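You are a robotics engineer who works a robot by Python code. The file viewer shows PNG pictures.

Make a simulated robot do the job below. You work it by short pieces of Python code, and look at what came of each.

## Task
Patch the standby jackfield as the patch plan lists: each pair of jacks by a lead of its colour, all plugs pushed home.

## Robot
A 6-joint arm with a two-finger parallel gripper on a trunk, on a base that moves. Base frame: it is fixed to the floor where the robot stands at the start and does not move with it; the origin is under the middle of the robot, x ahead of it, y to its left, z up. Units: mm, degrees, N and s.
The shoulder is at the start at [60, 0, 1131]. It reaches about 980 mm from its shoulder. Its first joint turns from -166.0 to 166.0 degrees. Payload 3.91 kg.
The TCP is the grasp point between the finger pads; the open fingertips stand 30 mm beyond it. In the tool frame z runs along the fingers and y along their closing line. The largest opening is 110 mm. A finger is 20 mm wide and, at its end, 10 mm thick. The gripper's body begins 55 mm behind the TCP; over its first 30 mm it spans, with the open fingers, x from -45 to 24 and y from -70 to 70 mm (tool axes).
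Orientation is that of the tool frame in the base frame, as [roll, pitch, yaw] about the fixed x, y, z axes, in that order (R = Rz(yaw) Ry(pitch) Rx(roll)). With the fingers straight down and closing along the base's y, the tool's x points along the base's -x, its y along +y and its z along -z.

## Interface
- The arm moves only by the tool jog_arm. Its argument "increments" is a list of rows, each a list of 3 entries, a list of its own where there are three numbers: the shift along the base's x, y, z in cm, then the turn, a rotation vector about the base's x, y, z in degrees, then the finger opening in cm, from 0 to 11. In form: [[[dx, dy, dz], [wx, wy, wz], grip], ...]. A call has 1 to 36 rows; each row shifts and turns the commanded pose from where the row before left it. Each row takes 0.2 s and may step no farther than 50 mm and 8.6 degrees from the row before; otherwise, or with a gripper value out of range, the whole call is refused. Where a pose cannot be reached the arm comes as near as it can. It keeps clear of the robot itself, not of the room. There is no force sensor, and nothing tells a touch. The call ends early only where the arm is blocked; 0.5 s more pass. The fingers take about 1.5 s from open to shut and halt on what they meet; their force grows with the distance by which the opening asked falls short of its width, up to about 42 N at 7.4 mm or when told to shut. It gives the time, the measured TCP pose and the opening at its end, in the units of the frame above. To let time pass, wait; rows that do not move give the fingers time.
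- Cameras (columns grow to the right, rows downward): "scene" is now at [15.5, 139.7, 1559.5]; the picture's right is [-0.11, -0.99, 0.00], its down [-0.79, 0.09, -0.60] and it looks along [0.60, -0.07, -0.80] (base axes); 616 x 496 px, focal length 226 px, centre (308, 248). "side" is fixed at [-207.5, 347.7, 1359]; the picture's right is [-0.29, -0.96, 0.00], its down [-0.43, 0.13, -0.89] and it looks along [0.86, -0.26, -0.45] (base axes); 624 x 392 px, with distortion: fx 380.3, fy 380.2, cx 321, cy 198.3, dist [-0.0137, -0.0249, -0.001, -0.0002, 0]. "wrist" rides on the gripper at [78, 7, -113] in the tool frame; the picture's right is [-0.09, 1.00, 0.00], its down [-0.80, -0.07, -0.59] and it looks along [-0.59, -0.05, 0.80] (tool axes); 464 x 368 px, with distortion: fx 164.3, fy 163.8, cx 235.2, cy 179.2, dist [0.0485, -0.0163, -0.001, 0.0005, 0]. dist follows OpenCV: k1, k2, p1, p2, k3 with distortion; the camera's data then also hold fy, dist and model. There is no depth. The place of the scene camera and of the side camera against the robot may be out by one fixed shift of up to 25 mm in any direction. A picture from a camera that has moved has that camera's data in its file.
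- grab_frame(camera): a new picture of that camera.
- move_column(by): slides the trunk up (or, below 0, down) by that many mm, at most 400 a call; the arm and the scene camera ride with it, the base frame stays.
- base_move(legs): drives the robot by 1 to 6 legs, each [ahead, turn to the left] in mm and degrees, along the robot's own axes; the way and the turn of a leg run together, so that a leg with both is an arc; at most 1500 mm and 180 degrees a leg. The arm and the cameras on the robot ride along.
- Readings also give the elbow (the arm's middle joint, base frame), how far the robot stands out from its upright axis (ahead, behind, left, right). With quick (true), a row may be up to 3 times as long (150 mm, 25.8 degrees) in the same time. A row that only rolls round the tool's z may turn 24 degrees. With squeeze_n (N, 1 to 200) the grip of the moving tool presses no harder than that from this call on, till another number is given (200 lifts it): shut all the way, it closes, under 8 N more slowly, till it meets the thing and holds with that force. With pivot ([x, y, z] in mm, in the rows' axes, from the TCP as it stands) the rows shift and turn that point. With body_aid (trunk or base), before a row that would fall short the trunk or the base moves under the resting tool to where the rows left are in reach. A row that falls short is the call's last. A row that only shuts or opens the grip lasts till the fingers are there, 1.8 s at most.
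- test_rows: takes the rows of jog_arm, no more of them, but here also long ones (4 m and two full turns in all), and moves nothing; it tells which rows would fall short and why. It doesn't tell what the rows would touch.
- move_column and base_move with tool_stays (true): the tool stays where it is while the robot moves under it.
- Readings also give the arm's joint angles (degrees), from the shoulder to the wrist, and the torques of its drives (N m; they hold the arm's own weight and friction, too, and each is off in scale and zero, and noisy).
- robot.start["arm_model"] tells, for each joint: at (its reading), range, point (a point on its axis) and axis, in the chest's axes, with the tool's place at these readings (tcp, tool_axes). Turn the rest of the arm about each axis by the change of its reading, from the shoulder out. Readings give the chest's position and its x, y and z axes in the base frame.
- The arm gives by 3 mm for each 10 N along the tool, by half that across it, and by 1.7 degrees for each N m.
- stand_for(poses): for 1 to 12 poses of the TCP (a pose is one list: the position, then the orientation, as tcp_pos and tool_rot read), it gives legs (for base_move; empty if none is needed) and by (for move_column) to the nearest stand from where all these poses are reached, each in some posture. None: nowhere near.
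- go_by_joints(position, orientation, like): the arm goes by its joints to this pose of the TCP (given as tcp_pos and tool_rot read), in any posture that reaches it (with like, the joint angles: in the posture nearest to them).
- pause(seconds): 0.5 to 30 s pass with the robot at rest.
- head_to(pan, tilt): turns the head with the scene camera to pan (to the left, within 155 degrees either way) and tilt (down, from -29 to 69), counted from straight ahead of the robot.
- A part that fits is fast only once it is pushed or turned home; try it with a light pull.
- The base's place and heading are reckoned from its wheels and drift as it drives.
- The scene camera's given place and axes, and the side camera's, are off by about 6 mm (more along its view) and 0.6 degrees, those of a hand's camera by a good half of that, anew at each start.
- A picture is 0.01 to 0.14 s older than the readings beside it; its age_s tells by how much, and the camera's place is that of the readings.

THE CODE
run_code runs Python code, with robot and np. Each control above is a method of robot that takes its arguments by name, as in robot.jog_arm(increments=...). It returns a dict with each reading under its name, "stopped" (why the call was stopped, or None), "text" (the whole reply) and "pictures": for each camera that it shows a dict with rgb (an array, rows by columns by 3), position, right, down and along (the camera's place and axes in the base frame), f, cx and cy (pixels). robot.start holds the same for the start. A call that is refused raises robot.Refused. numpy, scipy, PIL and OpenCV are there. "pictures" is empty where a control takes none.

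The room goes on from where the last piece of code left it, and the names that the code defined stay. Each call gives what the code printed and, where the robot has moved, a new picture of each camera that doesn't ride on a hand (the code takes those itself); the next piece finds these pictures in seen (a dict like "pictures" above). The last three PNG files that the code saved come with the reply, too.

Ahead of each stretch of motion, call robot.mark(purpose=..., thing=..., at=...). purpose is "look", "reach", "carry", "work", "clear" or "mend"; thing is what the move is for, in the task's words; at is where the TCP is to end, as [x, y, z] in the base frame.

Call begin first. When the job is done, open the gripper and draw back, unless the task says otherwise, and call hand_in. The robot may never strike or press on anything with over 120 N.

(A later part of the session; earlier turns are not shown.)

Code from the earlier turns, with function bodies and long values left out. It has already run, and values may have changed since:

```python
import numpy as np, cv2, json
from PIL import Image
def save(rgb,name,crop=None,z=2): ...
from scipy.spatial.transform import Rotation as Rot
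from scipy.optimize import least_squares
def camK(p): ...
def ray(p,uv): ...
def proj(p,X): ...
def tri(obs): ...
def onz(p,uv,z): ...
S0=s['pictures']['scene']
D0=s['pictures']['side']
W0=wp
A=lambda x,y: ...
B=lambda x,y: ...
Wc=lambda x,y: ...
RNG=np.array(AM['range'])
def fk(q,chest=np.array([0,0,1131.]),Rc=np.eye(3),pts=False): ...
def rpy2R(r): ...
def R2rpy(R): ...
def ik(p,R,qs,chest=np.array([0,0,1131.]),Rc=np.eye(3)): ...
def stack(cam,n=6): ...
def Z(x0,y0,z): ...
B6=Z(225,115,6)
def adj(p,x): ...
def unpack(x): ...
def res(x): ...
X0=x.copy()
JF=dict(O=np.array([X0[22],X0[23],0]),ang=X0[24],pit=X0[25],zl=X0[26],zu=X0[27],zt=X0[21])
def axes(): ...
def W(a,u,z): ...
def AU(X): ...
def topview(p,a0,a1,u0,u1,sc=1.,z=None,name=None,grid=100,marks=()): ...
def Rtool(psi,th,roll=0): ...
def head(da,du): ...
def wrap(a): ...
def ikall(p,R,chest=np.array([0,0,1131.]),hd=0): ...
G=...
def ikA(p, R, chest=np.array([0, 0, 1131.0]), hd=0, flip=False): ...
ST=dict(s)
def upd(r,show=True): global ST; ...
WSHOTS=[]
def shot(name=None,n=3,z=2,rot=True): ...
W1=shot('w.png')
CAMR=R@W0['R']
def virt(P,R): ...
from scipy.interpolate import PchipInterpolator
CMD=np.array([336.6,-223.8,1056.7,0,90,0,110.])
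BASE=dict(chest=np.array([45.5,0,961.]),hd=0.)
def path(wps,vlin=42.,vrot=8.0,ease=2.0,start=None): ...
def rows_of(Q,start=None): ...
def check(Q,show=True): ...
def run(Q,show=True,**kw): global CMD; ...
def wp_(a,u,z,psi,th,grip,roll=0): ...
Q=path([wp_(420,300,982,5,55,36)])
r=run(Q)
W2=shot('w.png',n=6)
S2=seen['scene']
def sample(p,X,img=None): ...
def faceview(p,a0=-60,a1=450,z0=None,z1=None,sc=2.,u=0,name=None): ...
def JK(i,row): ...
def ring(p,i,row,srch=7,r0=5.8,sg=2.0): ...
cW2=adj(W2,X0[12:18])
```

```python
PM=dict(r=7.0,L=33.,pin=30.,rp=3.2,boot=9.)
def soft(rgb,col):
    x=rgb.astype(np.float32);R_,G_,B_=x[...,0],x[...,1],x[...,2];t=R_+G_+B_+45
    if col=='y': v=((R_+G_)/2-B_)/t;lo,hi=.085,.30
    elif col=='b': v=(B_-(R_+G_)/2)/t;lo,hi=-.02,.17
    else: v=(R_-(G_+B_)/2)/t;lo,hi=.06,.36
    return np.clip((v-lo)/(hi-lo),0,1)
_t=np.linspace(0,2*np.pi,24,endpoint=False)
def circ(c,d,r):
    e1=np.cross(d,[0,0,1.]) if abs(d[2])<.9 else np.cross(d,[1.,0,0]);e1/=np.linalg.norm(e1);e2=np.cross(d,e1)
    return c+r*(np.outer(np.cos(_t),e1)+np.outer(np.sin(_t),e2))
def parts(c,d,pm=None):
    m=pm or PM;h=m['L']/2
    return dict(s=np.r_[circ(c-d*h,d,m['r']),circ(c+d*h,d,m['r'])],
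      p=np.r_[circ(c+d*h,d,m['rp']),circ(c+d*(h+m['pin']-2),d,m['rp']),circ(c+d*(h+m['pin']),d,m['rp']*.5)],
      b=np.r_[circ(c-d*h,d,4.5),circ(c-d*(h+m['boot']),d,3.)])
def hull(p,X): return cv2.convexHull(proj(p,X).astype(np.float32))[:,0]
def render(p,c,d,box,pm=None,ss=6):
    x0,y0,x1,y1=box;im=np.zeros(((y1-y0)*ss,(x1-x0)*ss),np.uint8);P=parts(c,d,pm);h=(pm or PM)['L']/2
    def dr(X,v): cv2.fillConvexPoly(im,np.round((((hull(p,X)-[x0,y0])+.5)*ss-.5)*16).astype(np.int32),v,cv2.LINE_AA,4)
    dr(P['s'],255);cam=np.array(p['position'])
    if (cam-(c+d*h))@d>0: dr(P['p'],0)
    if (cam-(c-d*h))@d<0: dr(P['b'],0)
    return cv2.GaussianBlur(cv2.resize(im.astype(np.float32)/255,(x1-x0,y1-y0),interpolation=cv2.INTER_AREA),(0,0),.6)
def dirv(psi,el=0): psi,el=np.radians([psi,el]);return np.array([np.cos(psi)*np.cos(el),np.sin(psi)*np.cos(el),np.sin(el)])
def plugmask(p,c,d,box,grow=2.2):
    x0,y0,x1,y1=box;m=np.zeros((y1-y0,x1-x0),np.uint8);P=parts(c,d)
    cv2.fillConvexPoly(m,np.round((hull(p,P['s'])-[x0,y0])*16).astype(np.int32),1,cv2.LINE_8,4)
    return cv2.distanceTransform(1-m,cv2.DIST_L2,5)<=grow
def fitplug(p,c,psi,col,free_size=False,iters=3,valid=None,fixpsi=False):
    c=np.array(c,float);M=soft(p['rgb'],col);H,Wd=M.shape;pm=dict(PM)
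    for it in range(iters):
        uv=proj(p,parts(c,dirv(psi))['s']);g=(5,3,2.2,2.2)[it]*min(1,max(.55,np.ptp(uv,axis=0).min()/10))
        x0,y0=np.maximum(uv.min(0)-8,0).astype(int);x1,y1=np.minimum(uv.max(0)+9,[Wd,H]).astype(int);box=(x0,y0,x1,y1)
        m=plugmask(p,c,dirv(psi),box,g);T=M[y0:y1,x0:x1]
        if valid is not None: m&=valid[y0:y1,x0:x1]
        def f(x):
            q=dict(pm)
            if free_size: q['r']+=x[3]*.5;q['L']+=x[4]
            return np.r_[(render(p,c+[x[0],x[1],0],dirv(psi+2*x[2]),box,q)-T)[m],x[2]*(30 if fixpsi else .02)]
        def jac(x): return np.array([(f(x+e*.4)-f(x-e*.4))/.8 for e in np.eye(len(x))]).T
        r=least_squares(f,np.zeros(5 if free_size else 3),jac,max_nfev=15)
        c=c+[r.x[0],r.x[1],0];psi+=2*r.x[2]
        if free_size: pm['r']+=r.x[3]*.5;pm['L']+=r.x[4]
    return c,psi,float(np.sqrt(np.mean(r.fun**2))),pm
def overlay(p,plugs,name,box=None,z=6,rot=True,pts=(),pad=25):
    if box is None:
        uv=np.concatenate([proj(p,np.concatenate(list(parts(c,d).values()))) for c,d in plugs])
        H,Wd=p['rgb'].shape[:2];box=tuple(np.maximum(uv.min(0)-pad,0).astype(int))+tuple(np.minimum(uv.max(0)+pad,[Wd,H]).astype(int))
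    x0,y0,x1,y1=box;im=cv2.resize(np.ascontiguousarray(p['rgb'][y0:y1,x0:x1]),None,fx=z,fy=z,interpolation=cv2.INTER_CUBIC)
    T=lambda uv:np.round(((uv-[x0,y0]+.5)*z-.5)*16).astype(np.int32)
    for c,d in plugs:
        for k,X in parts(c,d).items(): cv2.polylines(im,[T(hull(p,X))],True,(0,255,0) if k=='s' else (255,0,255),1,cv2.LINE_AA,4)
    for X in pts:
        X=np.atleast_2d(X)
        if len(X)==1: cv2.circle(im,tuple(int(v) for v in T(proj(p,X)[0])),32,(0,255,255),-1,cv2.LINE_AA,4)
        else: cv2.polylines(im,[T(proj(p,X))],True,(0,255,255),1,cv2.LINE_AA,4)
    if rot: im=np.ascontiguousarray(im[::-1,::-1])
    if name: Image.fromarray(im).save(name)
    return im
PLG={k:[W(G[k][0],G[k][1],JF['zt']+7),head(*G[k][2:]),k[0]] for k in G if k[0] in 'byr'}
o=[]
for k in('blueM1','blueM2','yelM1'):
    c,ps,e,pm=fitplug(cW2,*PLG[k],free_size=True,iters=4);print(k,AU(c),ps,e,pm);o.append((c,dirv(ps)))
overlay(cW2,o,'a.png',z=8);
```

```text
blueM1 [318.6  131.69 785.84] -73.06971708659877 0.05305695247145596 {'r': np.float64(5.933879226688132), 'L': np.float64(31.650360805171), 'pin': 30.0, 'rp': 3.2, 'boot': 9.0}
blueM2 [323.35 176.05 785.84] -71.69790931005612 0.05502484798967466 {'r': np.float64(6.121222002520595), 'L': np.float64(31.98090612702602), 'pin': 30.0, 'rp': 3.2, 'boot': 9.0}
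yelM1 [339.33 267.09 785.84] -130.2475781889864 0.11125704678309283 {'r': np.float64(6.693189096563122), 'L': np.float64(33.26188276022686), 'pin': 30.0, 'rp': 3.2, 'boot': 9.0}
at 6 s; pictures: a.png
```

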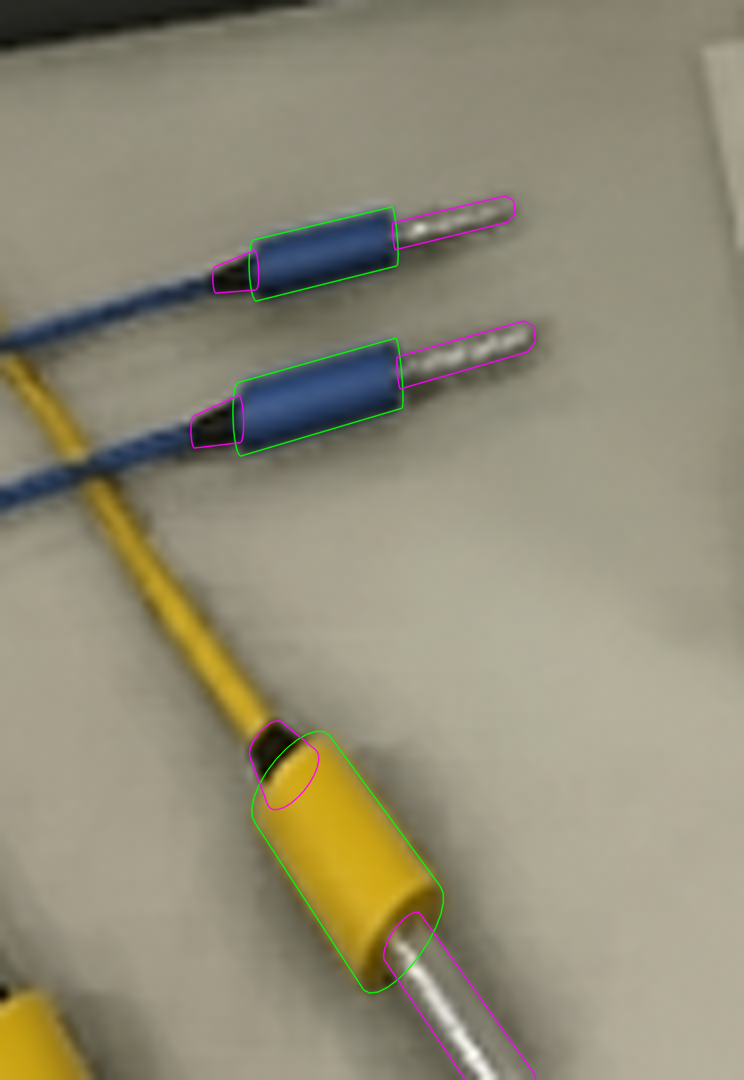

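```python
PM.update(r=6.4,L=32.)
CAL=dict(w=X0[12:18].copy(),s=X0[0:6].copy(),d=X0[6:12].copy(),sh=X0[18:21].copy())
def cal(p,kind):
    q=adj(p,CAL[kind])
    if kind!='w': q['position']=q['position']+CAL['sh']
    return q
OBS=[];SHOTS={}
def addshot(name,p,kind,plugs=(),rings=(),epoch=1,thr=.75,sig=None):
    SHOTS[name]=dict(p=p,kind=kind,epoch=epoch);OBS[:]=[o for o in OBS if o[0]!=name];c=cal(p,kind);out=[]
    for k in plugs:
        cc,ps,e,_=fitplug(c,*PLG[k],iters=4);OBS.append((name,'p',k,proj(c,cc)[0],.35));out.append((k,(AU(cc)-AU(PLG[k][0]))[:2].round(1).tolist(),round(wrap(ps-PLG[k][1]),1),round(e,2)))
    n=0
    for row,i in rings:
        uv,sco,dd=ring(c,i,row)
        if uv is not None and sco>thr: OBS.append((name,'r',(row,i),uv,sig or .2));n+=1
    print(name,out,'rings',n)
ALLR=[(r_,i) for r_ in 'UL' for i in range(1,11)]
near=['blueM1','blueM2','yelM1','yelM2','yelF1','yelF2','blueF1','blueF2','yelL1','yelL2']
addshot('W0',W0,'w',near,epoch=0)
addshot('W1',W1,'w',['yelM1','yelM2','yelF1','yelF2','yelL1','yelL2','blueM2'],[('U',1),('L',1)])
addshot('W2',W2,'w',['blueM1','blueM2','yelM1'],[(r_,i) for r_,i in ALLR if i<9 or (r_,i)==('L',9)])
addshot('S0',S0,'s',near+['redL1','redL2'],epoch=0)
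addshot('S2',S2,'s',near+['redL1','redL2'],ALLR,thr=.6,sig=.35)
addshot('D0',D0,'d',near+['redL1','redL2'],ALLR,epoch=0,thr=.6,sig=.25)
def BA(sp=.6,sr=.08,show=True):
    names=list(SHOTS);pk=sorted({o[2] for o in OBS if o[1]=='p'});ns=len(names)
    x0=np.r_[CAL['w'],CAL['s'],CAL['d'],CAL['sh'],JF['zt'],JF['O'][:2],JF['ang'],JF['pit'],JF['zl'],JF['zu'],np.zeros(3),np.zeros(6*ns),np.concatenate([PLG[k][0][:2] for k in pk])]
    by={n:[o for o in OBS if o[0]==n] for n in names}
    def f(x):
        r=[];zt,ox,oy,ang,pit,zl,zu=x[21:28];ea=np.array([np.sin(ang),-np.cos(ang),0]);pp=x[31+6*ns:].reshape(-1,2)
        for j,n in enumerate(names):
            sh=SHOTS[n];kd=sh['kind'];e=x[31+6*j:37+6*j]
            c=adj(sh['p'],x[{'w':slice(0,6),'s':slice(6,12),'d':slice(12,18)}[kd]]+e)
            if kd!='w': c['position']=c['position']+x[18:21]
            X=np.array([np.r_[pp[pk.index(o[2])],zt+PM['r']] if o[1]=='p' else np.array([ox,oy,zu if o[2][0]=='U' else zl])+ea*pit*(o[2][1]-1) for o in by[n]])
            if sh['epoch']==0: X=X@Rot.from_euler('z',x[30],degrees=True).as_matrix().T+[x[28],x[29],0]
            r.append(((proj(c,X)-np.array([o[3] for o in by[n]]))/np.array([o[4] for o in by[n]])[:,None]).ravel())
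            r.append(np.r_[e[:3]/sp,e[3:]/sr])
        r.append(np.r_[x[0:3]/2.5,x[3:6]/.35,x[6:9]/4,x[9:12]/.45,x[12:15]/4,x[15:18]/.45,x[18:21]/10,x[28:30]/1.5,x[30]/.15])
        return np.concatenate(r)
    r=least_squares(f,x0,loss='soft_l1',f_scale=2,x_scale='jac');x=r.x;sd=np.sqrt(np.diag(np.linalg.inv(r.jac.T@r.jac)))
    CAL.update(w=x[:6].copy(),s=x[6:12].copy(),d=x[12:18].copy(),sh=x[18:21].copy())
    JF.update(zt=x[21],O=np.r_[x[22:24],0],ang=x[24],pit=x[25],zl=x[26],zu=x[27])
    for k,xy in zip(pk,x[31+6*ns:].reshape(-1,2)): PLG[k][0]=np.r_[xy,JF['zt']+PM['r']]
    for j,n in enumerate(names): SHOTS[n]['e']=x[31+6*j:37+6*j].copy()
    if show:
        print('cost',round(r.cost,1),'n',len(r.fun)-len(x));print('w',x[:6],'+-',sd[:6]);print('s',x[6:12],'d',x[12:18],'sh',x[18:21],'odo',x[28:31])
        print('zt,ox,oy,ang,pit,zl,zu',x[21:28],np.degrees(x[24]).round(2),'+-',sd[21:28])
        for n in names: print(n,SHOTS[n]['e'])
    return r
BA();
for k in PLG: print(k,AU(PLG[k][0]),PLG[k][1])
```

```text
W0 [('blueM1', [-4.6, 5.1], np.float64(0.8), 0.12), ('blueM2', [-5.5, 5.5], np.float64(-1.2), 0.12), ('yelM1', [-1.9, 2.1], np.float64(0.9), 0.15), ('yelM2', [-1.6, 4.5], np.float64(1.2), 0.16), ('yelF1', [-1.1, 0.6], np.float64(-1.4), 0.18), ('yelF2', [-2.4, -0.5], np.float64(-0.5), 0.17), ('blueF1', [1.6, 1.1], np.float64(1.6), 0.12), ('blueF2', [2.3, 0.7], np.float64(-0.3), 0.12), ('yelL1', [1.3, 2.4], np.float64(2.8), 0.15), ('yelL2', [0.2, -0.3], np.float64(4.0), 0.14)] rings 0
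W1 [('yelM1', [-2.0, 4.9], np.float64(1.9), 0.13), ('yelM2', [-1.3, 7.2], np.float64(2.1), 0.14), ('yelF1', [-0.7, 2.5], np.float64(-1.9), 0.15), ('yelF2', [-1.6, 1.5], np.float64(-0.1), 0.15), ('yelL1', [1.9, 5.3], np.float64(1.7), 0.15), ('yelL2', [0.7, 2.1], np.float64(0.5), 0.16), ('blueM2', [-5.2, 7.2], np.float64(0.8), 0.08)] rings 2
W2 [('blueM1', [-6.3, 1.5], np.float64(-2.2), 0.08), ('blueM2', [-6.6, 3.0], np.float64(-0.8), 0.07), ('yelM1', [-2.5, 2.3], np.float64(0.4), 0.14)] rings 17
S0 [('blueM1', [-7.1, 4.9], np.float64(11.6), 0.2), ('blueM2', [-8.2, 5.3], np.float64(9.3), 0.19), ('yelM1', [-4.5, 1.3], np.float64(-1.5), 0.19), ('yelM2', [-3.6, 2.9], np.float64(-0.4), 0.2), ('yelF1', [-3.7, 0.1], np.float64(-6.0), 0.2), ('yelF2', [-3.6, -0.2], np.float64(-1.5), 0.2), ('blueF1', [0.1, 1.8], np.float64(-1.3), 0.14), ('blueF2', [1.1, 1.2], np.float64(-1.0), 0.13), ('yelL1', [-0.2, 4.6], np.float64(2.6), 0.15), ('yelL2', [-2.1, 0.7], np.float64(2.2), 0.13), ('redL1', [3.5, 13.0], np.float64(8.7), 0.16), ('redL2', [3.0, 10.1], np.float64(7.5), 0.16)] rings 0
S2 [('blueM1', [-7.3, 5.0], np.float64(5.7), 0.22), ('blueM2', [-8.9, 5.6], np.float64(1.5), 0.17), ('yelM1', [-4.2, 2.7], np.float64(-1.3), 0.19), ('yelM2', [-3.5, 4.8], np.float64(2.8), 0.18), ('yelF1', [-4.3, 1.3], np.float64(0.3), 0.19), ('yelF2', [-3.8, 0.3], np.float64(0.5), 0.16), ('blueF1', [-0.8, 2.7], np.float64(0.4), 0.13), ('blueF2', [0.1, 2.4], np.float64(0.5), 0.1), ('yelL1', [-1.0, 5.1], np.float64(2.2), 0.17), ('yelL2', [-2.7, 0.8], np.float64(2.9), 0.14), ('redL1', [2.7, 12.6], np.float64(8.9), 0.17), ('redL2', [2.9, 10.5], np.float64(11.4), 0.18)] rings 20
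D0 [('blueM1', [-7.8, 4.5], np.float64(10.1), 0.21), ('blueM2', [-7.2, 4.2], np.float64(7.1), 0.23), ('yelM1', [-3.6, 1.9], np.float64(-0.1), 0.15), ('yelM2', [-2.5, 3.3], np.float64(2.4), 0.15), ('yelF1', [-2.2, 0.8], np.float64(-3.4), 0.15), ('yelF2', [-3.3, -0.5], np.float64(-2.1), 0.16), ('blueF1', [-0.5, 2.0], np.float64(1.0), 0.14), ('blueF2', [0.3, 1.3], np.float64(-0.5), 0.13), ('yelL1', [-0.6, 4.9], np.float64(3.9), 0.13), ('yelL2', [-2.1, 2.0], np.float64(4.1), 0.14), ('redL1', [3.5, 13.4], np.float64(9.4), 0.17), ('redL2', [2.8, 9.9], np.float64(9.3), 0.16)] rings 20
cost 12.3 n 199
w [ 0.54  1.42 -3.43  0.22 -0.47 -0.09] +- [2.45 2.05 1.96 0.14 0.15 0.12]
s [ 1.86 -1.31 -1.    0.27 -0.47  0.13] d [-1.33  2.32  0.96  0.08 -0.11 -0.17] sh [ 2.96 -3.51 -5.47] odo [0.31 0.   0.01]
zt,ox,oy,ang,pit,zl,zu [781.88 702.36 203.79   0.23  42.82 841.18 918.87] 12.95 +- [3.09 2.17 3.71 0.   0.24 2.9  2.56]
W0 [-0.05  0.01  0.09  0.01  0.01  0.02]
W1 [ 0.11  0.26 -0.05  0.04 -0.02 -0.01]
W2 [-0.03 -0.18 -0.2  -0.05 -0.01 -0.01]
S0 [-0.02 -0.   -0.19 -0.01 -0.   -0.01]
S2 [ 0.06 -0.02  0.17  0.01 -0.01  0.01]
D0 [-0.03  0.05  0.02  0.   -0.   -0.01]
blueM1 [319.24 127.95 788.28] -70.92188002764311
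blueM2 [324.05 171.2  788.28] -70.92188002764311
yelM1 [340.42 260.62 788.28] -130.69036129376042
yelM2 [304.18 284.55 788.28] -130.69036129376042
yelF1 [152.04 329.73 788.28] -103.19752434222073
yelF2 [127.58 365.82 788.28] -105.24293283110796
blueF1 [-163.14  333.56  788.28] 106.229932060969
blueF2 [-157.14  374.95  788.28] 113.57150055658894
yelL1 [-123.36  123.4   788.28] -143.13390748919065
yelL2 [-85.93 104.85 788.28] -143.13390748919065
redL1 [-172.89 -172.42  788.28] 29.076164663873
redL2 [-133.48 -185.42  788.28] 27.81995508595023
at 6 s; pictures: none, as the robot has not moved
```

```python
# mount as given: mean over the shots
def mount():
    Ps=[];Rs=[]
    for p in WSHOTS:
        K,d,R,c=camK(p);Ps.append(p['R'].T@(c-p['tcp']));Rs.append(R@p['R'])
    return np.mean(Ps,0),Rot.from_matrix(Rs).mean().as_matrix(),np.std(Ps,0)
print(mount())
CAMp=np.array([78.4,7.2,-112.9]);CAMR=mount()[1]
def toolcam(p):
    v=virt(np.zeros(3),np.eye(3));v=adj(v,CAL['w']);v['rgb']=p['rgb'];return v
def fingers(g):
    L=[]
    for sg in(1,-1):
        L.append(np.array([[10,sg*g/2,-20],[10,sg*g/2,30],[-10,sg*g/2,30],[-10,sg*g/2,-20]],float))
        L.append(np.array([[10,sg*g/2,30],[10,sg*(g/2+10),30],[10,sg*(g/2+10),10]],float))
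    return L
overlay(toolcam(W1),[],'a.png',box=(280,130,360,210),z=12,pts=fingers(110));
overlay(toolcam(W1),[],'b.png',box=(120,135,200,215),z=12,pts=fingers(110));
overlay(toolcam(W2),[],'w.png',box=(180,135,290,210),z=10,pts=fingers(35.8));
```

```text
(array([  78.9 ,    7.39, -112.96]), array([[-0.09,  1.  ,  0.  ],
       [-0.8 , -0.07, -0.59],
       [-0.59, -0.05,  0.8 ]]), array([0.69, 0.21, 0.81]))
at 6 s; pictures: a.png, b.png, w.png
```

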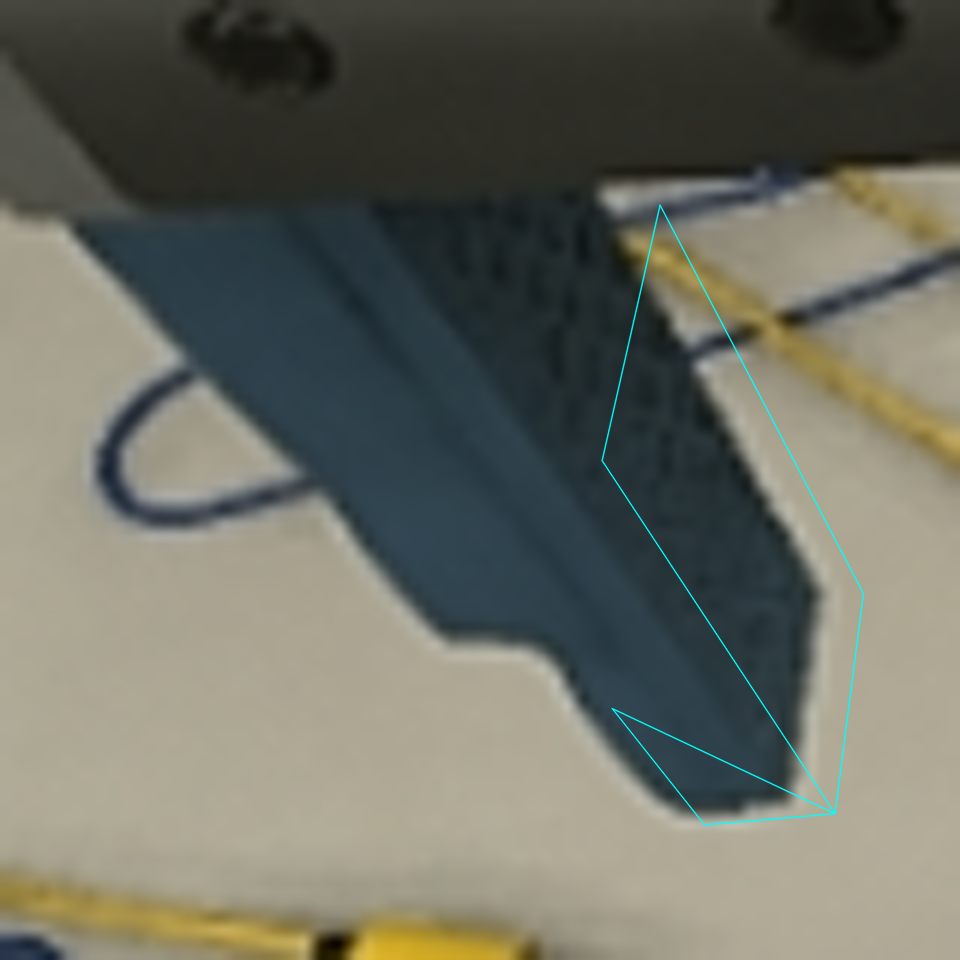

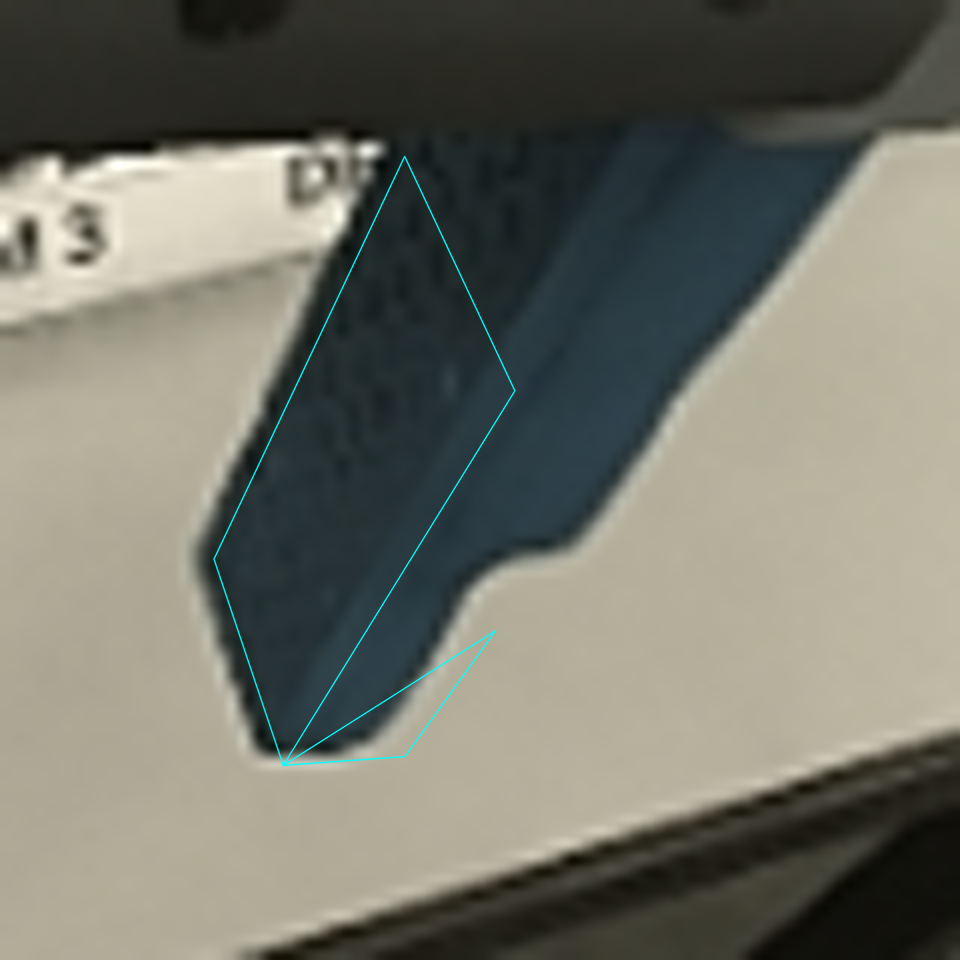

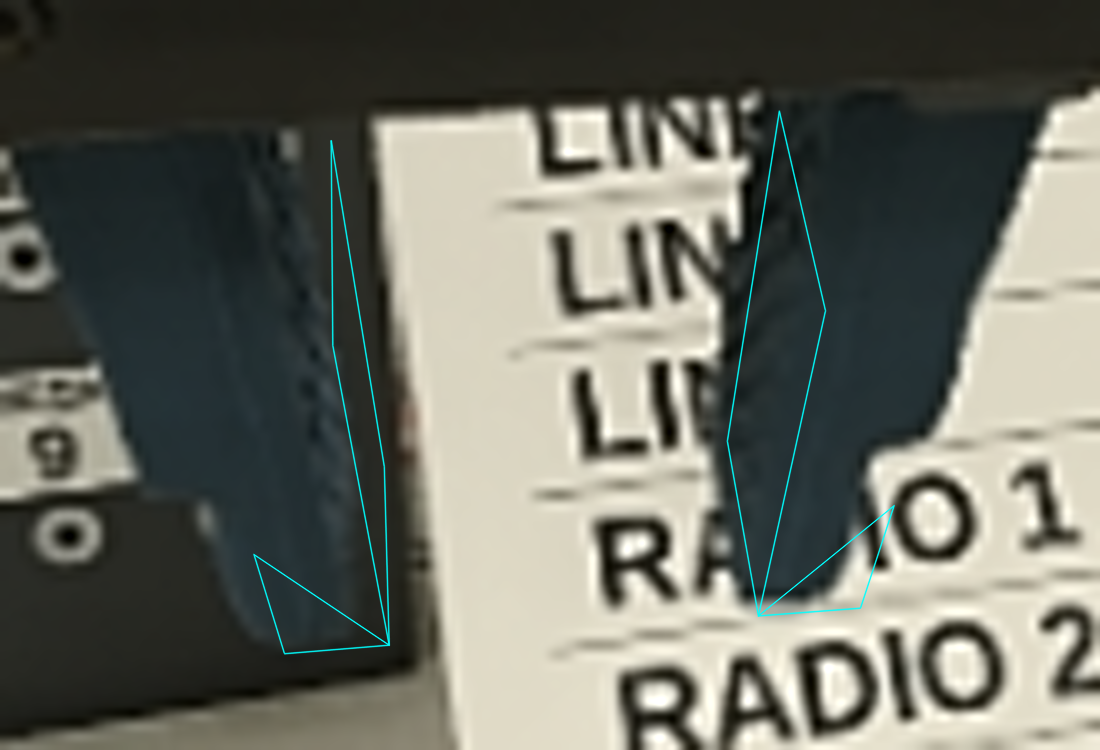

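```python
def unrot(box,z):
    x0,y0,x1,y1=box
    return lambda X,Y:np.array([x0+((x1-x0)*z-1-X+.5)/z-.5,y0+((y1-y0)*z-1-Y+.5)/z-.5])
fa=unrot((280,130,360,210),12);fb=unrot((120,135,200,215),12);fw=unrot((180,135,290,210),10)
FING=[((9.6,55,30),fa(790,798),.3),((-9.6,55,30),fa(821,593),.3),((9.6,-55,30),fb(257,753),.3),((-9.6,-55,30),fb(193,552),.3),((9.6,17.9,30),fw(358,630),.5),((9.6,-17.9,30),fw(737,601),.4)]
import inspect
def BA(sp=.6,sr=.08,show=True):
    names=list(SHOTS);pk=sorted({o[2] for o in OBS if o[1]=='p'});ns=len(names)
    x0=np.r_[CAL['w'],CAL['s'],CAL['d'],CAL['sh'],JF['zt'],JF['O'][:2],JF['ang'],JF['pit'],JF['zl'],JF['zu'],np.zeros(3),np.zeros(6*ns),np.concatenate([PLG[k][0][:2] for k in pk])]
    by={n:[o for o in OBS if o[0]==n] for n in names};v0=virt(np.zeros(3),np.eye(3))
    FX=np.array([f[0] for f in FING]);FU=np.array([f[1] for f in FING]);FS=np.array([f[2] for f in FING])[:,None]
    def f(x):
        r=[];zt,ox,oy,ang,pit,zl,zu=x[21:28];ea=np.array([np.sin(ang),-np.cos(ang),0]);pp=x[31+6*ns:].reshape(-1,2)
        for j,n in enumerate(names):
            sh=SHOTS[n];kd=sh['kind'];e=x[31+6*j:37+6*j]
            c=adj(sh['p'],x[{'w':slice(0,6),'s':slice(6,12),'d':slice(12,18)}[kd]]+e)
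            if kd!='w': c['position']=c['position']+x[18:21]
            X=np.array([np.r_[pp[pk.index(o[2])],zt+PM['r']] if o[1]=='p' else np.array([ox,oy,zu if o[2][0]=='U' else zl])+ea*pit*(o[2][1]-1) for o in by[n]])
            if sh['epoch']==0: X=X@Rot.from_euler('z',x[30],degrees=True).as_matrix().T+[x[28],x[29],0]
            r.append(((proj(c,X)-np.array([o[3] for o in by[n]]))/np.array([o[4] for o in by[n]])[:,None]).ravel())
            r.append(np.r_[e[:3]/sp,e[3:]/sr])
        r.append(((proj(adj(v0,x[:6]),FX)-FU)/FS/1.5).ravel())
        r.append(np.r_[x[0:3]/2.5,x[3:6]/.35,x[6:9]/4,x[9:12]/.45,x[12:15]/4,x[15:18]/.45,x[18:21]/10,x[28:30]/1.5,x[30]/.15])
        return np.concatenate(r)
    r=least_squares(f,x0,loss='soft_l1',f_scale=2,x_scale='jac');x=r.x;sd=np.sqrt(np.diag(np.linalg.inv(r.jac.T@r.jac)))
    CAL.update(w=x[:6].copy(),s=x[6:12].copy(),d=x[12:18].copy(),sh=x[18:21].copy())
    JF.update(zt=x[21],O=np.r_[x[22:24],0],ang=x[24],pit=x[25],zl=x[26],zu=x[27])
    for k,xy in zip(pk,x[31+6*ns:].reshape(-1,2)): PLG[k][0]=np.r_[xy,JF['zt']+PM['r']]
    for j,n in enumerate(names): SHOTS[n]['e']=x[31+6*j:37+6*j].copy()
    if show:
        print('cost',round(r.cost,1),'n',len(r.fun)-len(x));print('w',x[:6],'+-',sd[:6]);print('s',x[6:12],'d',x[12:18],'sh',x[18:21],'odo',x[28:31])
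        print('zt,ox,oy,ang,pit,zl,zu',x[21:28],np.degrees(x[24]).round(2),'+-',sd[21:28])
        print('fing',(proj(adj(v0,x[:6]),FX)-FU).round(1).tolist())
        for n in names:
            if SHOTS[n]['kind']=='w': print(n,SHOTS[n]['e'])
    return r
BA();
cS=cal(S2,'s');cD=cal(D0,'d');cW=cal(W2,'w')
print('card tl',AU(tri([(cal(S0,'s'),A(740,186)),(cD,B(768,89))])[0]),'tr',AU(tri([(cal(S0,'s'),A(1096,108)),(cD,B(1052,35)),(cW,(463-(806.5/2-.5),367-(233.5/2-.5)))])[0]),'bl',AU(onz(cW,(463-(463.5/2-.5),367-(637.5/2-.5)),JF['zt'])))
print('box tr',AU(tri([(cal(S0,'s'),A(680,165)),(cD,B6(1058,133))])[0]),'back tl',AU(tri([(cal(S0,'s'),A(193,170)),(cD,B6(55,201))])[0]))
save(S2['rgb'],'a.png',(395,145,515,240),9)
```

```text
cost 15.4 n 211
w [-2.14  0.21 -1.44  0.28 -0.49 -0.11] +- [0.44 0.46 0.6  0.14 0.13 0.11]
s [ 2.11 -1.42 -0.75  0.25 -0.44  0.14] d [-1.19  2.46  0.85  0.07 -0.08 -0.17] sh [ 3.08 -5.77 -6.89] odo [0.19 0.07 0.  ]
zt,ox,oy,ang,pit,zl,zu [779.74 703.75 201.81   0.23  42.87 839.21 916.98] 12.96 +- [2.03 1.92 2.47 0.   0.21 1.87 1.56]
fing [[-0.2, -0.3], [-0.2, 0.4], [-0.0, 0.1], [0.1, 0.0], [-0.1, -0.4], [0.4, -0.4]]
W0 [-0.05  0.1   0.04  0.03  0.01  0.01]
W1 [ 0.18  0.49  0.04  0.07 -0.01 -0.02]
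W2 [-0.07 -0.42 -0.44 -0.08 -0.02  0.  ]
card tl [ 424.85  104.35 1043.56] tr [ 838.74  109.55 1044.12] bl [422.32 250.22 779.74]
box tr [438.94  -9.59 988.72] back tl [ -45.31 -161.96  991.05]
at 6 s; pictures: a.png
```

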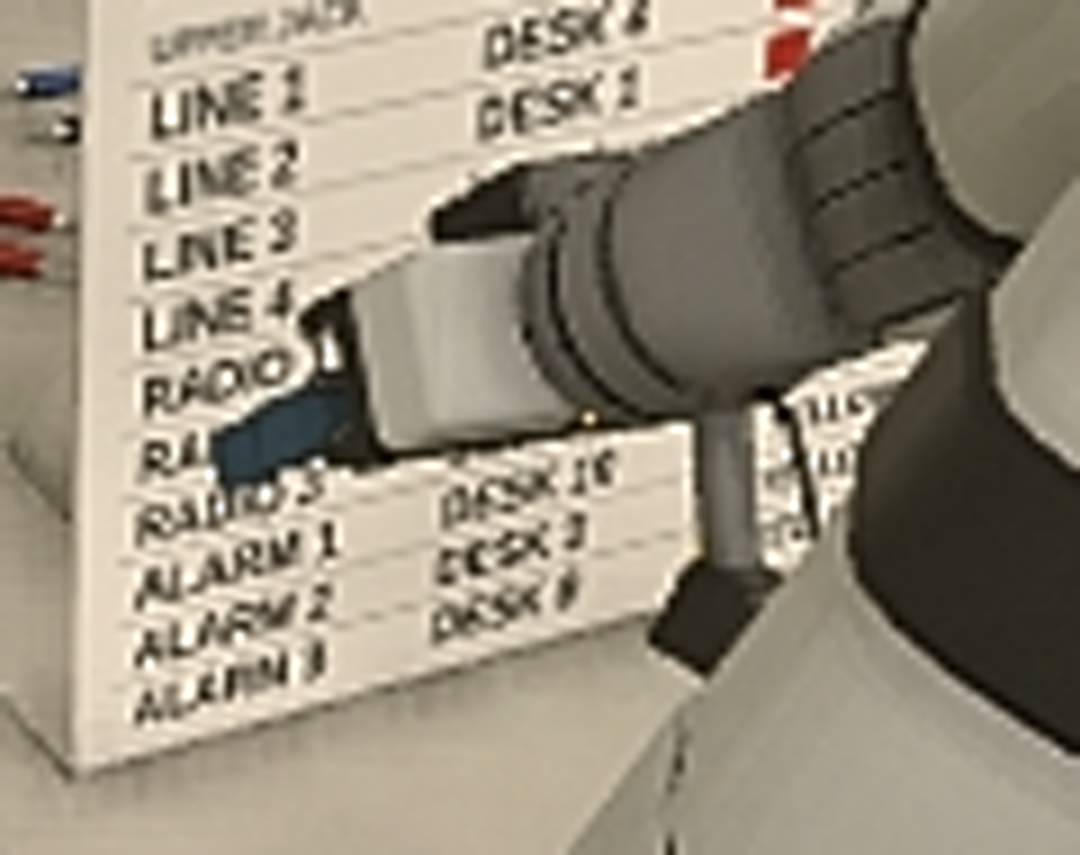

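```python
def grid3(xs,ys,zs): return np.array(np.meshgrid(xs,ys,zs)).reshape(3,-1).T
def handpts(g):
    f=np.r_[grid3([-10,10],[g/2,g/2+10,-g/2,-g/2-10],[30,20]),grid3([-12,12],[g/2+17,-g/2-17],[12,-10]),grid3([-13,13],[g/2+24,-g/2-24],[-30,-55])]
    b=np.r_[grid3([-24,0,24],np.linspace(-70,70,8),[-55,-70,-85,-105]),grid3([-45],[-35,0,35],[-55,-85]),grid3([-52],[-30,0,30],[-85,-115])]
    return f,b
def obst(P):
    # P in world; distance to box, card, wall, table
    ea,n=axes();d=P-JF['O'];a=d@ea;u=d@n;z=d[:,2]
    def bx(lo,hi,c): 
        q=np.maximum(np.array(lo)-c,c-np.array(hi));return np.linalg.norm(np.maximum(q,0),axis=1)+np.minimum(q.max(1),0)
    box=bx([-48,-163,700],[440,0,JF['zt']+211],np.c_[a,u,z])
    t=np.array([-145,264.])/np.hypot(145,264);l=(u-250)*t[0]+(z-JF['zt'])*t[1];w=(u-250)*t[1]-(z-JF['zt'])*t[0]
    cardd=bx([421,0,-5],[841,303,2],np.c_[a,l,w])
    return np.c_[box,cardd,u+262,np.where(u<440,z-JF['zt'],999)]
def clear(Q,qs=None,show=True):
    Q=np.atleast_2d(Q);qs=check(Q,show) if qs is None else qs
    if qs is None: return None
    out=[];Rc=Rot.from_euler('z',BASE['hd'],degrees=True).as_matrix()
    for q,j in zip(Q,qs):
        R=Rtool(*q[3:6]);f,b=handpts(q[6]);T=lambda X:X@R.T+q[:3]
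        pts=fk(j,BASE['chest'],Rc,True)[2]
        arm=np.r_[obst(np.linspace(pts[5],pts[4],12))-52,obst(pts[5][None])-60,obst(np.linspace(pts[4],pts[3],3))-65,obst(np.linspace(pts[3],pts[1],10))-70]
        out.append([obst(T(f)).min(0),obst(T(b)).min(0),np.r_[obst(T(np.array([[86,8,-123.],[55,5,-135]])))-25,obst(T(np.linspace([0,0,-135],[0,0,-205],5)))-46].min(0),arm.min(0)])
    o=np.array(out).min(0)
    if show: print('clear[box,card,wall,table] fingers',o[0].round(1),'body',o[1].round(),'cam/wrist',o[2].round(),'arm',o[3].round())
    return o
TH=68.
def grasp_pose(c,psi,th=None,clr=.8,grip=30,up=0,roll=0,back=2.5):
    # chord of the pads on the plug's axis is centred 'back' mm behind the sleeve's middle
    th=TH if th is None else th;t=np.radians(th);d=dirv(psi);R=Rtool(psi,th)
    h=PM['r']-clr;fwd=min(h/np.tan(np.pi/2-t),20*np.sin(t)+max(0,h-20*np.cos(t))/np.tan(t));mid=(fwd-h/np.tan(t))/2
    corner=np.r_[c[:2],JF['zt']+clr]-d*(back+mid)
    P=corner-R@np.array([10,0,30.])
    if roll:
        ax=np.r_[c[:2],JF['zt']+PM['r']];P=ax+Rot.from_rotvec(d*np.radians(roll)).apply(P-ax)
    return np.r_[P+[0,0,up],psi,th,roll,grip]
PLG['blueM1'][1]=-72.3
g=grasp_pose(PLG['blueM1'][0],PLG['blueM1'][1]);pre=g+[0,0,45,0,0,0,0]
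Q=path([pre]);clear(Q);clear([g])
robot.mark(purpose='reach',thing='blue lead, first plug',at=g[:3].round().tolist())
r=run(Q)
W3=shot('w.png');c3=cal(W3,'w');o=[]
for k in('blueM1','blueM2'):
    c,ps,e,pm=fitplug(c3,*PLG[k],free_size=True,iters=4);print(k,AU(c),AU(PLG[k][0]),ps,e,pm);o.append((c,dirv(ps)))
overlay(c3,o,'a.png',z=7);
```

```text
rows 12 ok min [  6.   8.   0. 105. -36.  15. -81.] max [ 43.  31.   0. 124.  46.  40.  91.] min|J6| 15.0 step 33.0
clear[box,card,wall,table] fingers [ 89.9  30.6 351.9  45.8] body [ 59.  64. 321. 119.] cam/wrist [ 87. 103. 349. 134.] arm [ 87. 128. 337. 208.]
rows 1 ok min [  6.  35.   0. 106. 143. -35. -84.] max [  6.  35.   0. 106. 143. -35. -84.] min|J6| 35.0 step 0
clear[box,card,wall,table] fingers [ 89.9 112.1 351.9   0.8] body [ 59.  91. 321.  74.] cam/wrist [ 87. 117. 349.  89.] arm [ 76. 128. 337. 163.]
t 8.5 tcp(a,u,z) [308.07 128.83 855.7 ] err [-0.25  1.28 -1.4 ] [-0.15  0.15  0.02] grip 31.3 q [5.9, 31.0, 0.0, 104.9, -32.7, 39.7, 91.0]
blueM1 [320.83 127.95 786.14] [319.6  128.02 786.14] -71.65834737555096 0.09682637501411658 {'r': np.float64(6.013747994881123), 'L': np.float64(32.64472891386842), 'pin': 30.0, 'rp': 3.2, 'boot': 9.0}
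blueM2 [325.4  171.38 786.14] [324.43 171.35 786.14] -71.5342462616786 0.08803722293078874 {'r': np.float64(5.903170969684542), 'L': np.float64(33.2817758554935), 'pin': 30.0, 'rp': 3.2, 'boot': 9.0}
at 8 s; pictures: scene, side, w.png, a.png
```

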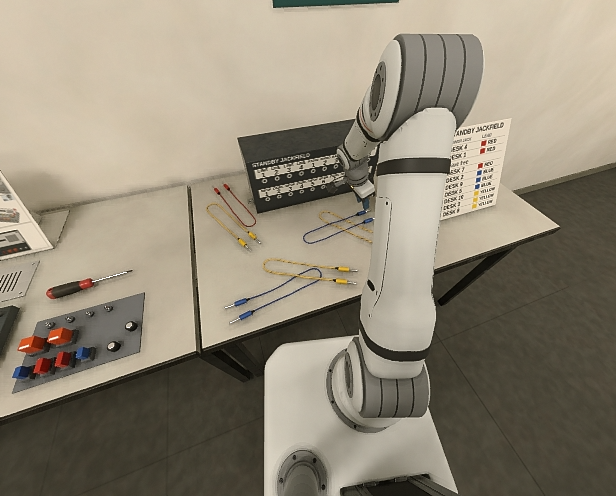

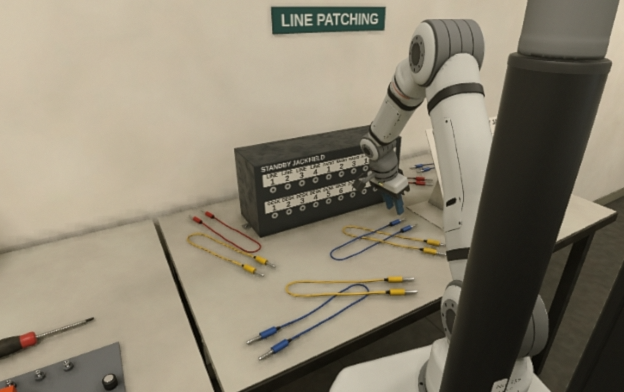

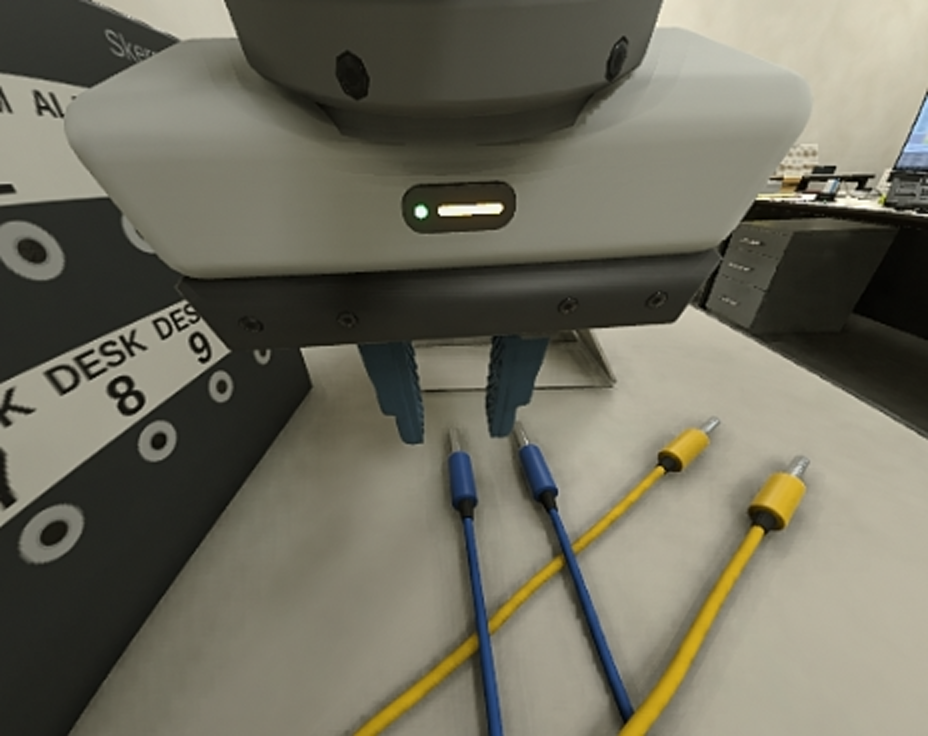

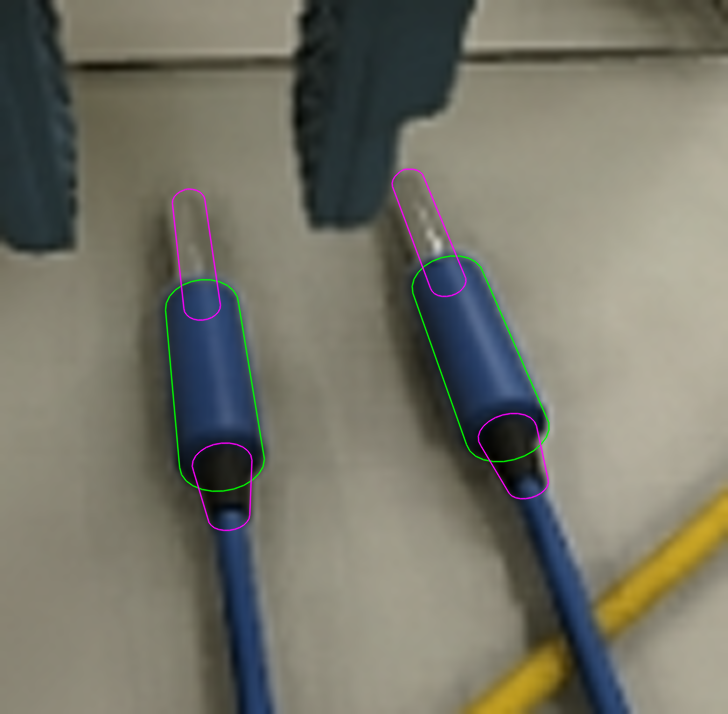

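```python
addshot('W3',W3,'w',['blueM1','blueM2','yelM1','yelM2'],[('L',7),('L',8),('L',9),('U',7)],sig=.3)
BA();print(mount())
c3=cal(W3,'w');c,ps,e,pm=fitplug(c3,*PLG['blueM1']);print(AU(c),AU(PLG['blueM1'][0]),ps)
print([ (k,ring(c3,i,k)[1:]) for k,i in [('L',7),('L',8),('L',9),('U',7)]])
faceview(c3,220,400,810,950,5,name='a.png');
```

```text
W3 [('blueM1', [1.0, -0.1], np.float64(0.7), 0.12), ('blueM2', [0.7, 0.0], np.float64(-0.5), 0.12), ('yelM1', [0.6, -0.5], np.float64(-0.1), 0.22), ('yelM2', [0.7, 0.2], np.float64(1.1), 0.23)] rings 3
cost 17.2 n 225
w [-2.17  0.05 -1.31  0.33 -0.49 -0.12] +- [0.39 0.36 0.56 0.1  0.11 0.09]
s [ 2.1  -1.43 -0.65  0.25 -0.4   0.15] d [-1.11  2.32  0.76  0.08 -0.04 -0.16] sh [ 3.24 -6.26 -6.28] odo [0.27 0.15 0.  ]
zt,ox,oy,ang,pit,zl,zu [780.17 704.26 201.93   0.23  42.87 839.56 917.34] 12.99 +- [0.76 1.19 1.11 0.   0.11 0.77 0.72]
fing [[-0.1, -0.3], [-0.1, 0.4], [-0.1, 0.1], [0.1, 0.0], [-0.1, -0.4], [0.4, -0.4]]
W0 [-0.05  0.13 -0.03  0.03 -0.01  0.01]
W1 [ 0.19  0.58  0.    0.07 -0.02 -0.02]
W2 [-0.03 -0.26 -0.28 -0.07 -0.03  0.  ]
W3 [-0.2  -0.2   0.11 -0.01  0.03  0.  ]
(array([  78.65,    7.8 , -113.49]), array([[-0.09,  1.  ,  0.  ],
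       [-0.8 , -0.07, -0.59],
       [-0.59, -0.05,  0.8 ]]), array([0.74, 0.74, 1.16]))
[320.29 128.64 786.57] [319.81 128.78 786.57] -71.54277431576689
[('L', (0.8469094038009644, array([-0.16,  0.51]))), ('L', (0.827637255191803, array([-0.31,  0.47]))), ('L', (0.8773698806762695, array([-0.41,  0.5 ]))), ('U', (0, None))]
at 8 s; pictures: a.png
```

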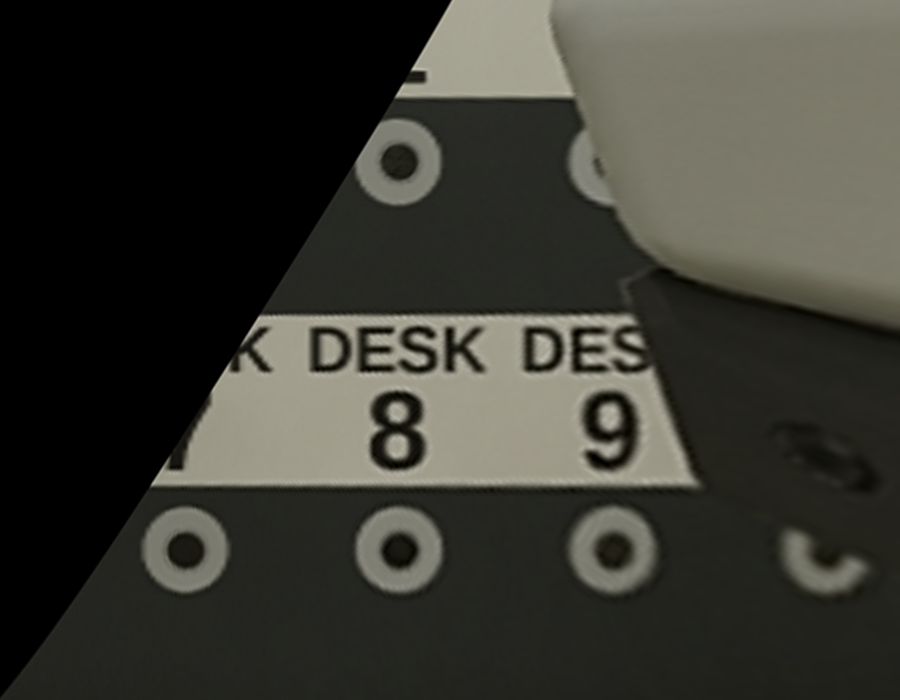

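```python
def tcp_from(p):
    K,d,R,c=camK(p);Rt=R.T@CAMR;return c-Rt@CAMp,Rt
def poseerr(p,cmd=None):
    cmd=CMD if cmd is None else cmd;P,R=tcp_from(p);return P-cmd[:3],Rot.from_matrix(R@Rtool(*cmd[3:6]).T).as_rotvec(degrees=True)
print('W2',poseerr(W2,np.r_[517.6-1.24,-271.6-.53,982,5,55,0]),'W3',poseerr(W3))
e,_=poseerr(W3)
g=grasp_pose(PLG['blueM1'][0],-71.6,clr=.9);g[:3]-=e
Q=path([g],vlin=20,ease=1.5);clear(Q)
r=run(Q);W4=shot();print(poseerr(W4))
c4=cal(W4,'w');P4,R4=tcp_from(W4);print('corner z',(P4+R4@[10,0,30])[2]-JF['zt'])
overlay(c4,[(PLG['blueM1'][0],dirv(-71.6))],'a.png',z=9,pad=30);
```

```text
W2 (array([0.48, 0.92, 0.52]), array([-0.19, -0.02, -0.14])) W3 (array([1.53, 2.25, 0.73]), array([-0.06, -0.04, -0.04]))
rows 4 ok min [  6.  31.   0. 105. -37.  35.  91.] max [  6.  35.   0. 107. -33.  39.  95.] min|J6| 35.0 step 2.0
clear[box,card,wall,table] fingers [ 90.9 102.4 352.9   0.2] body [ 60.  87. 322.  74.] cam/wrist [ 88. 115. 350.  89.] arm [ 79. 126. 338. 162.]
t 9.7 tcp(a,u,z) [310.54 129.16 813.  ] err [2.28 1.55 1.1 ] [-0.03  0.09 -0.14] grip 31.3 q [6.2, 35.1, 0.0, 106.3, -36.9, 34.8, 95.5]
(array([0.83, 2.27, 0.66]), array([-0.04,  0.  , -0.32]))
corner z 0.8299678836422117
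at 10 s; pictures: scene, side, a.png
```

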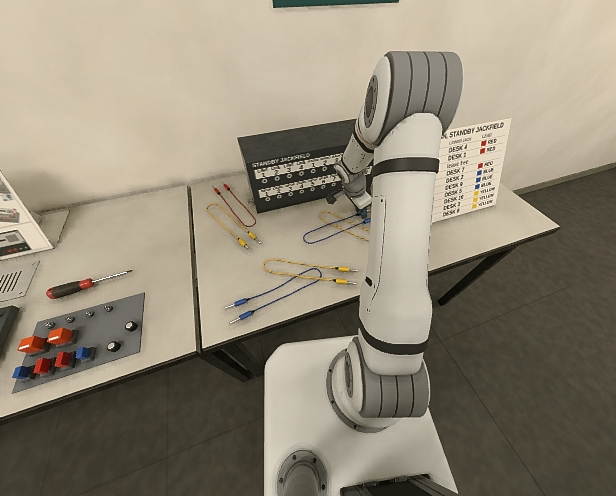

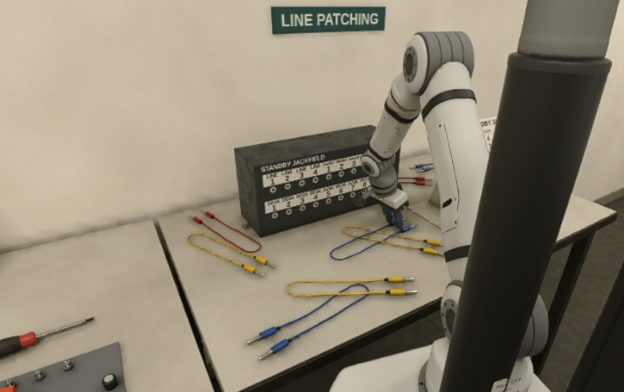

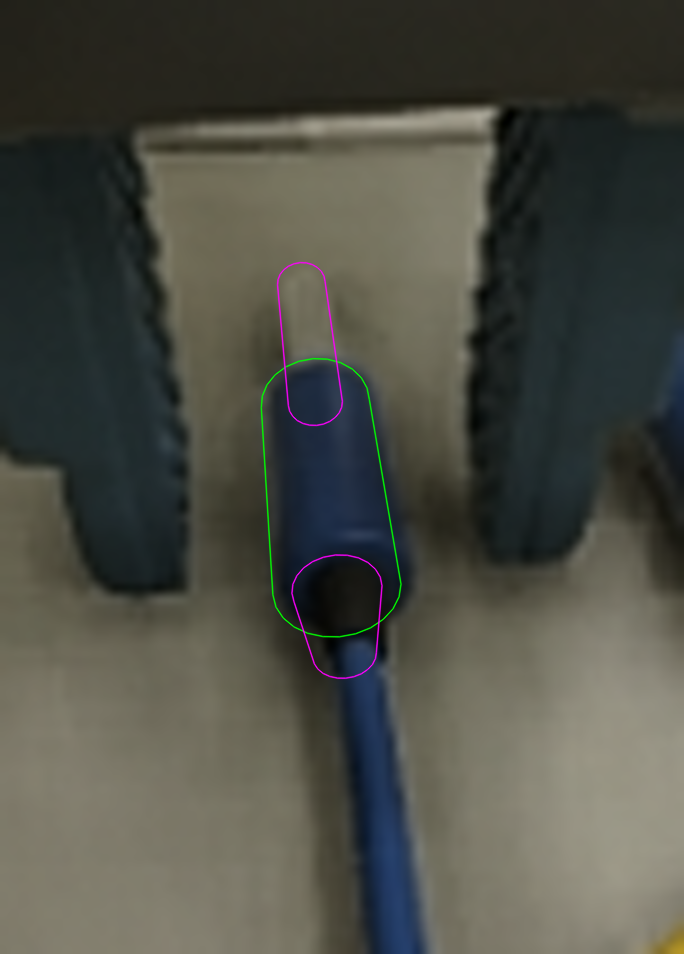

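```python
g=CMD.copy();g[6]=0
r=run([g]);W5=shot(n=4);print(poseerr(W5),r['joint torques'])
P5,R5=tcp_from(W5);print('nominal plug in tool',R4.T@(PLG['blueM1'][0]-P4))
tc=toolcam(W5);t=np.radians(TH);dT=np.array([-np.sin(t),0,np.cos(t)])
cT=R4.T@(PLG['blueM1'][0]-P4);cT[1]=0
overlay(tc,[(cT,dT)],'a.png',z=12,pad=20);
save(W5['rgb'][::-1,::-1],'b.png',(195,170,265,250),12)
```

```text
t 10.5 tcp(a,u,z) [311.02 128.86 812.7 ] err [2.68 1.15 0.8 ] [-0.03  0.09 -0.14] grip 12.0 q [6.3, 35.2, 0.0, 106.2, -36.8, 34.8, 95.4]
(array([1.13, 1.89, 0.32]), array([-0.02,  0.01, -0.31])) [-0.47, -15.37, -0.4, -3.89, -0.21, -0.04, -0.04]
nominal plug in tool [ 0.12  0.72 27.99]
at 11 s; pictures: scene, side, a.png, b.png
```

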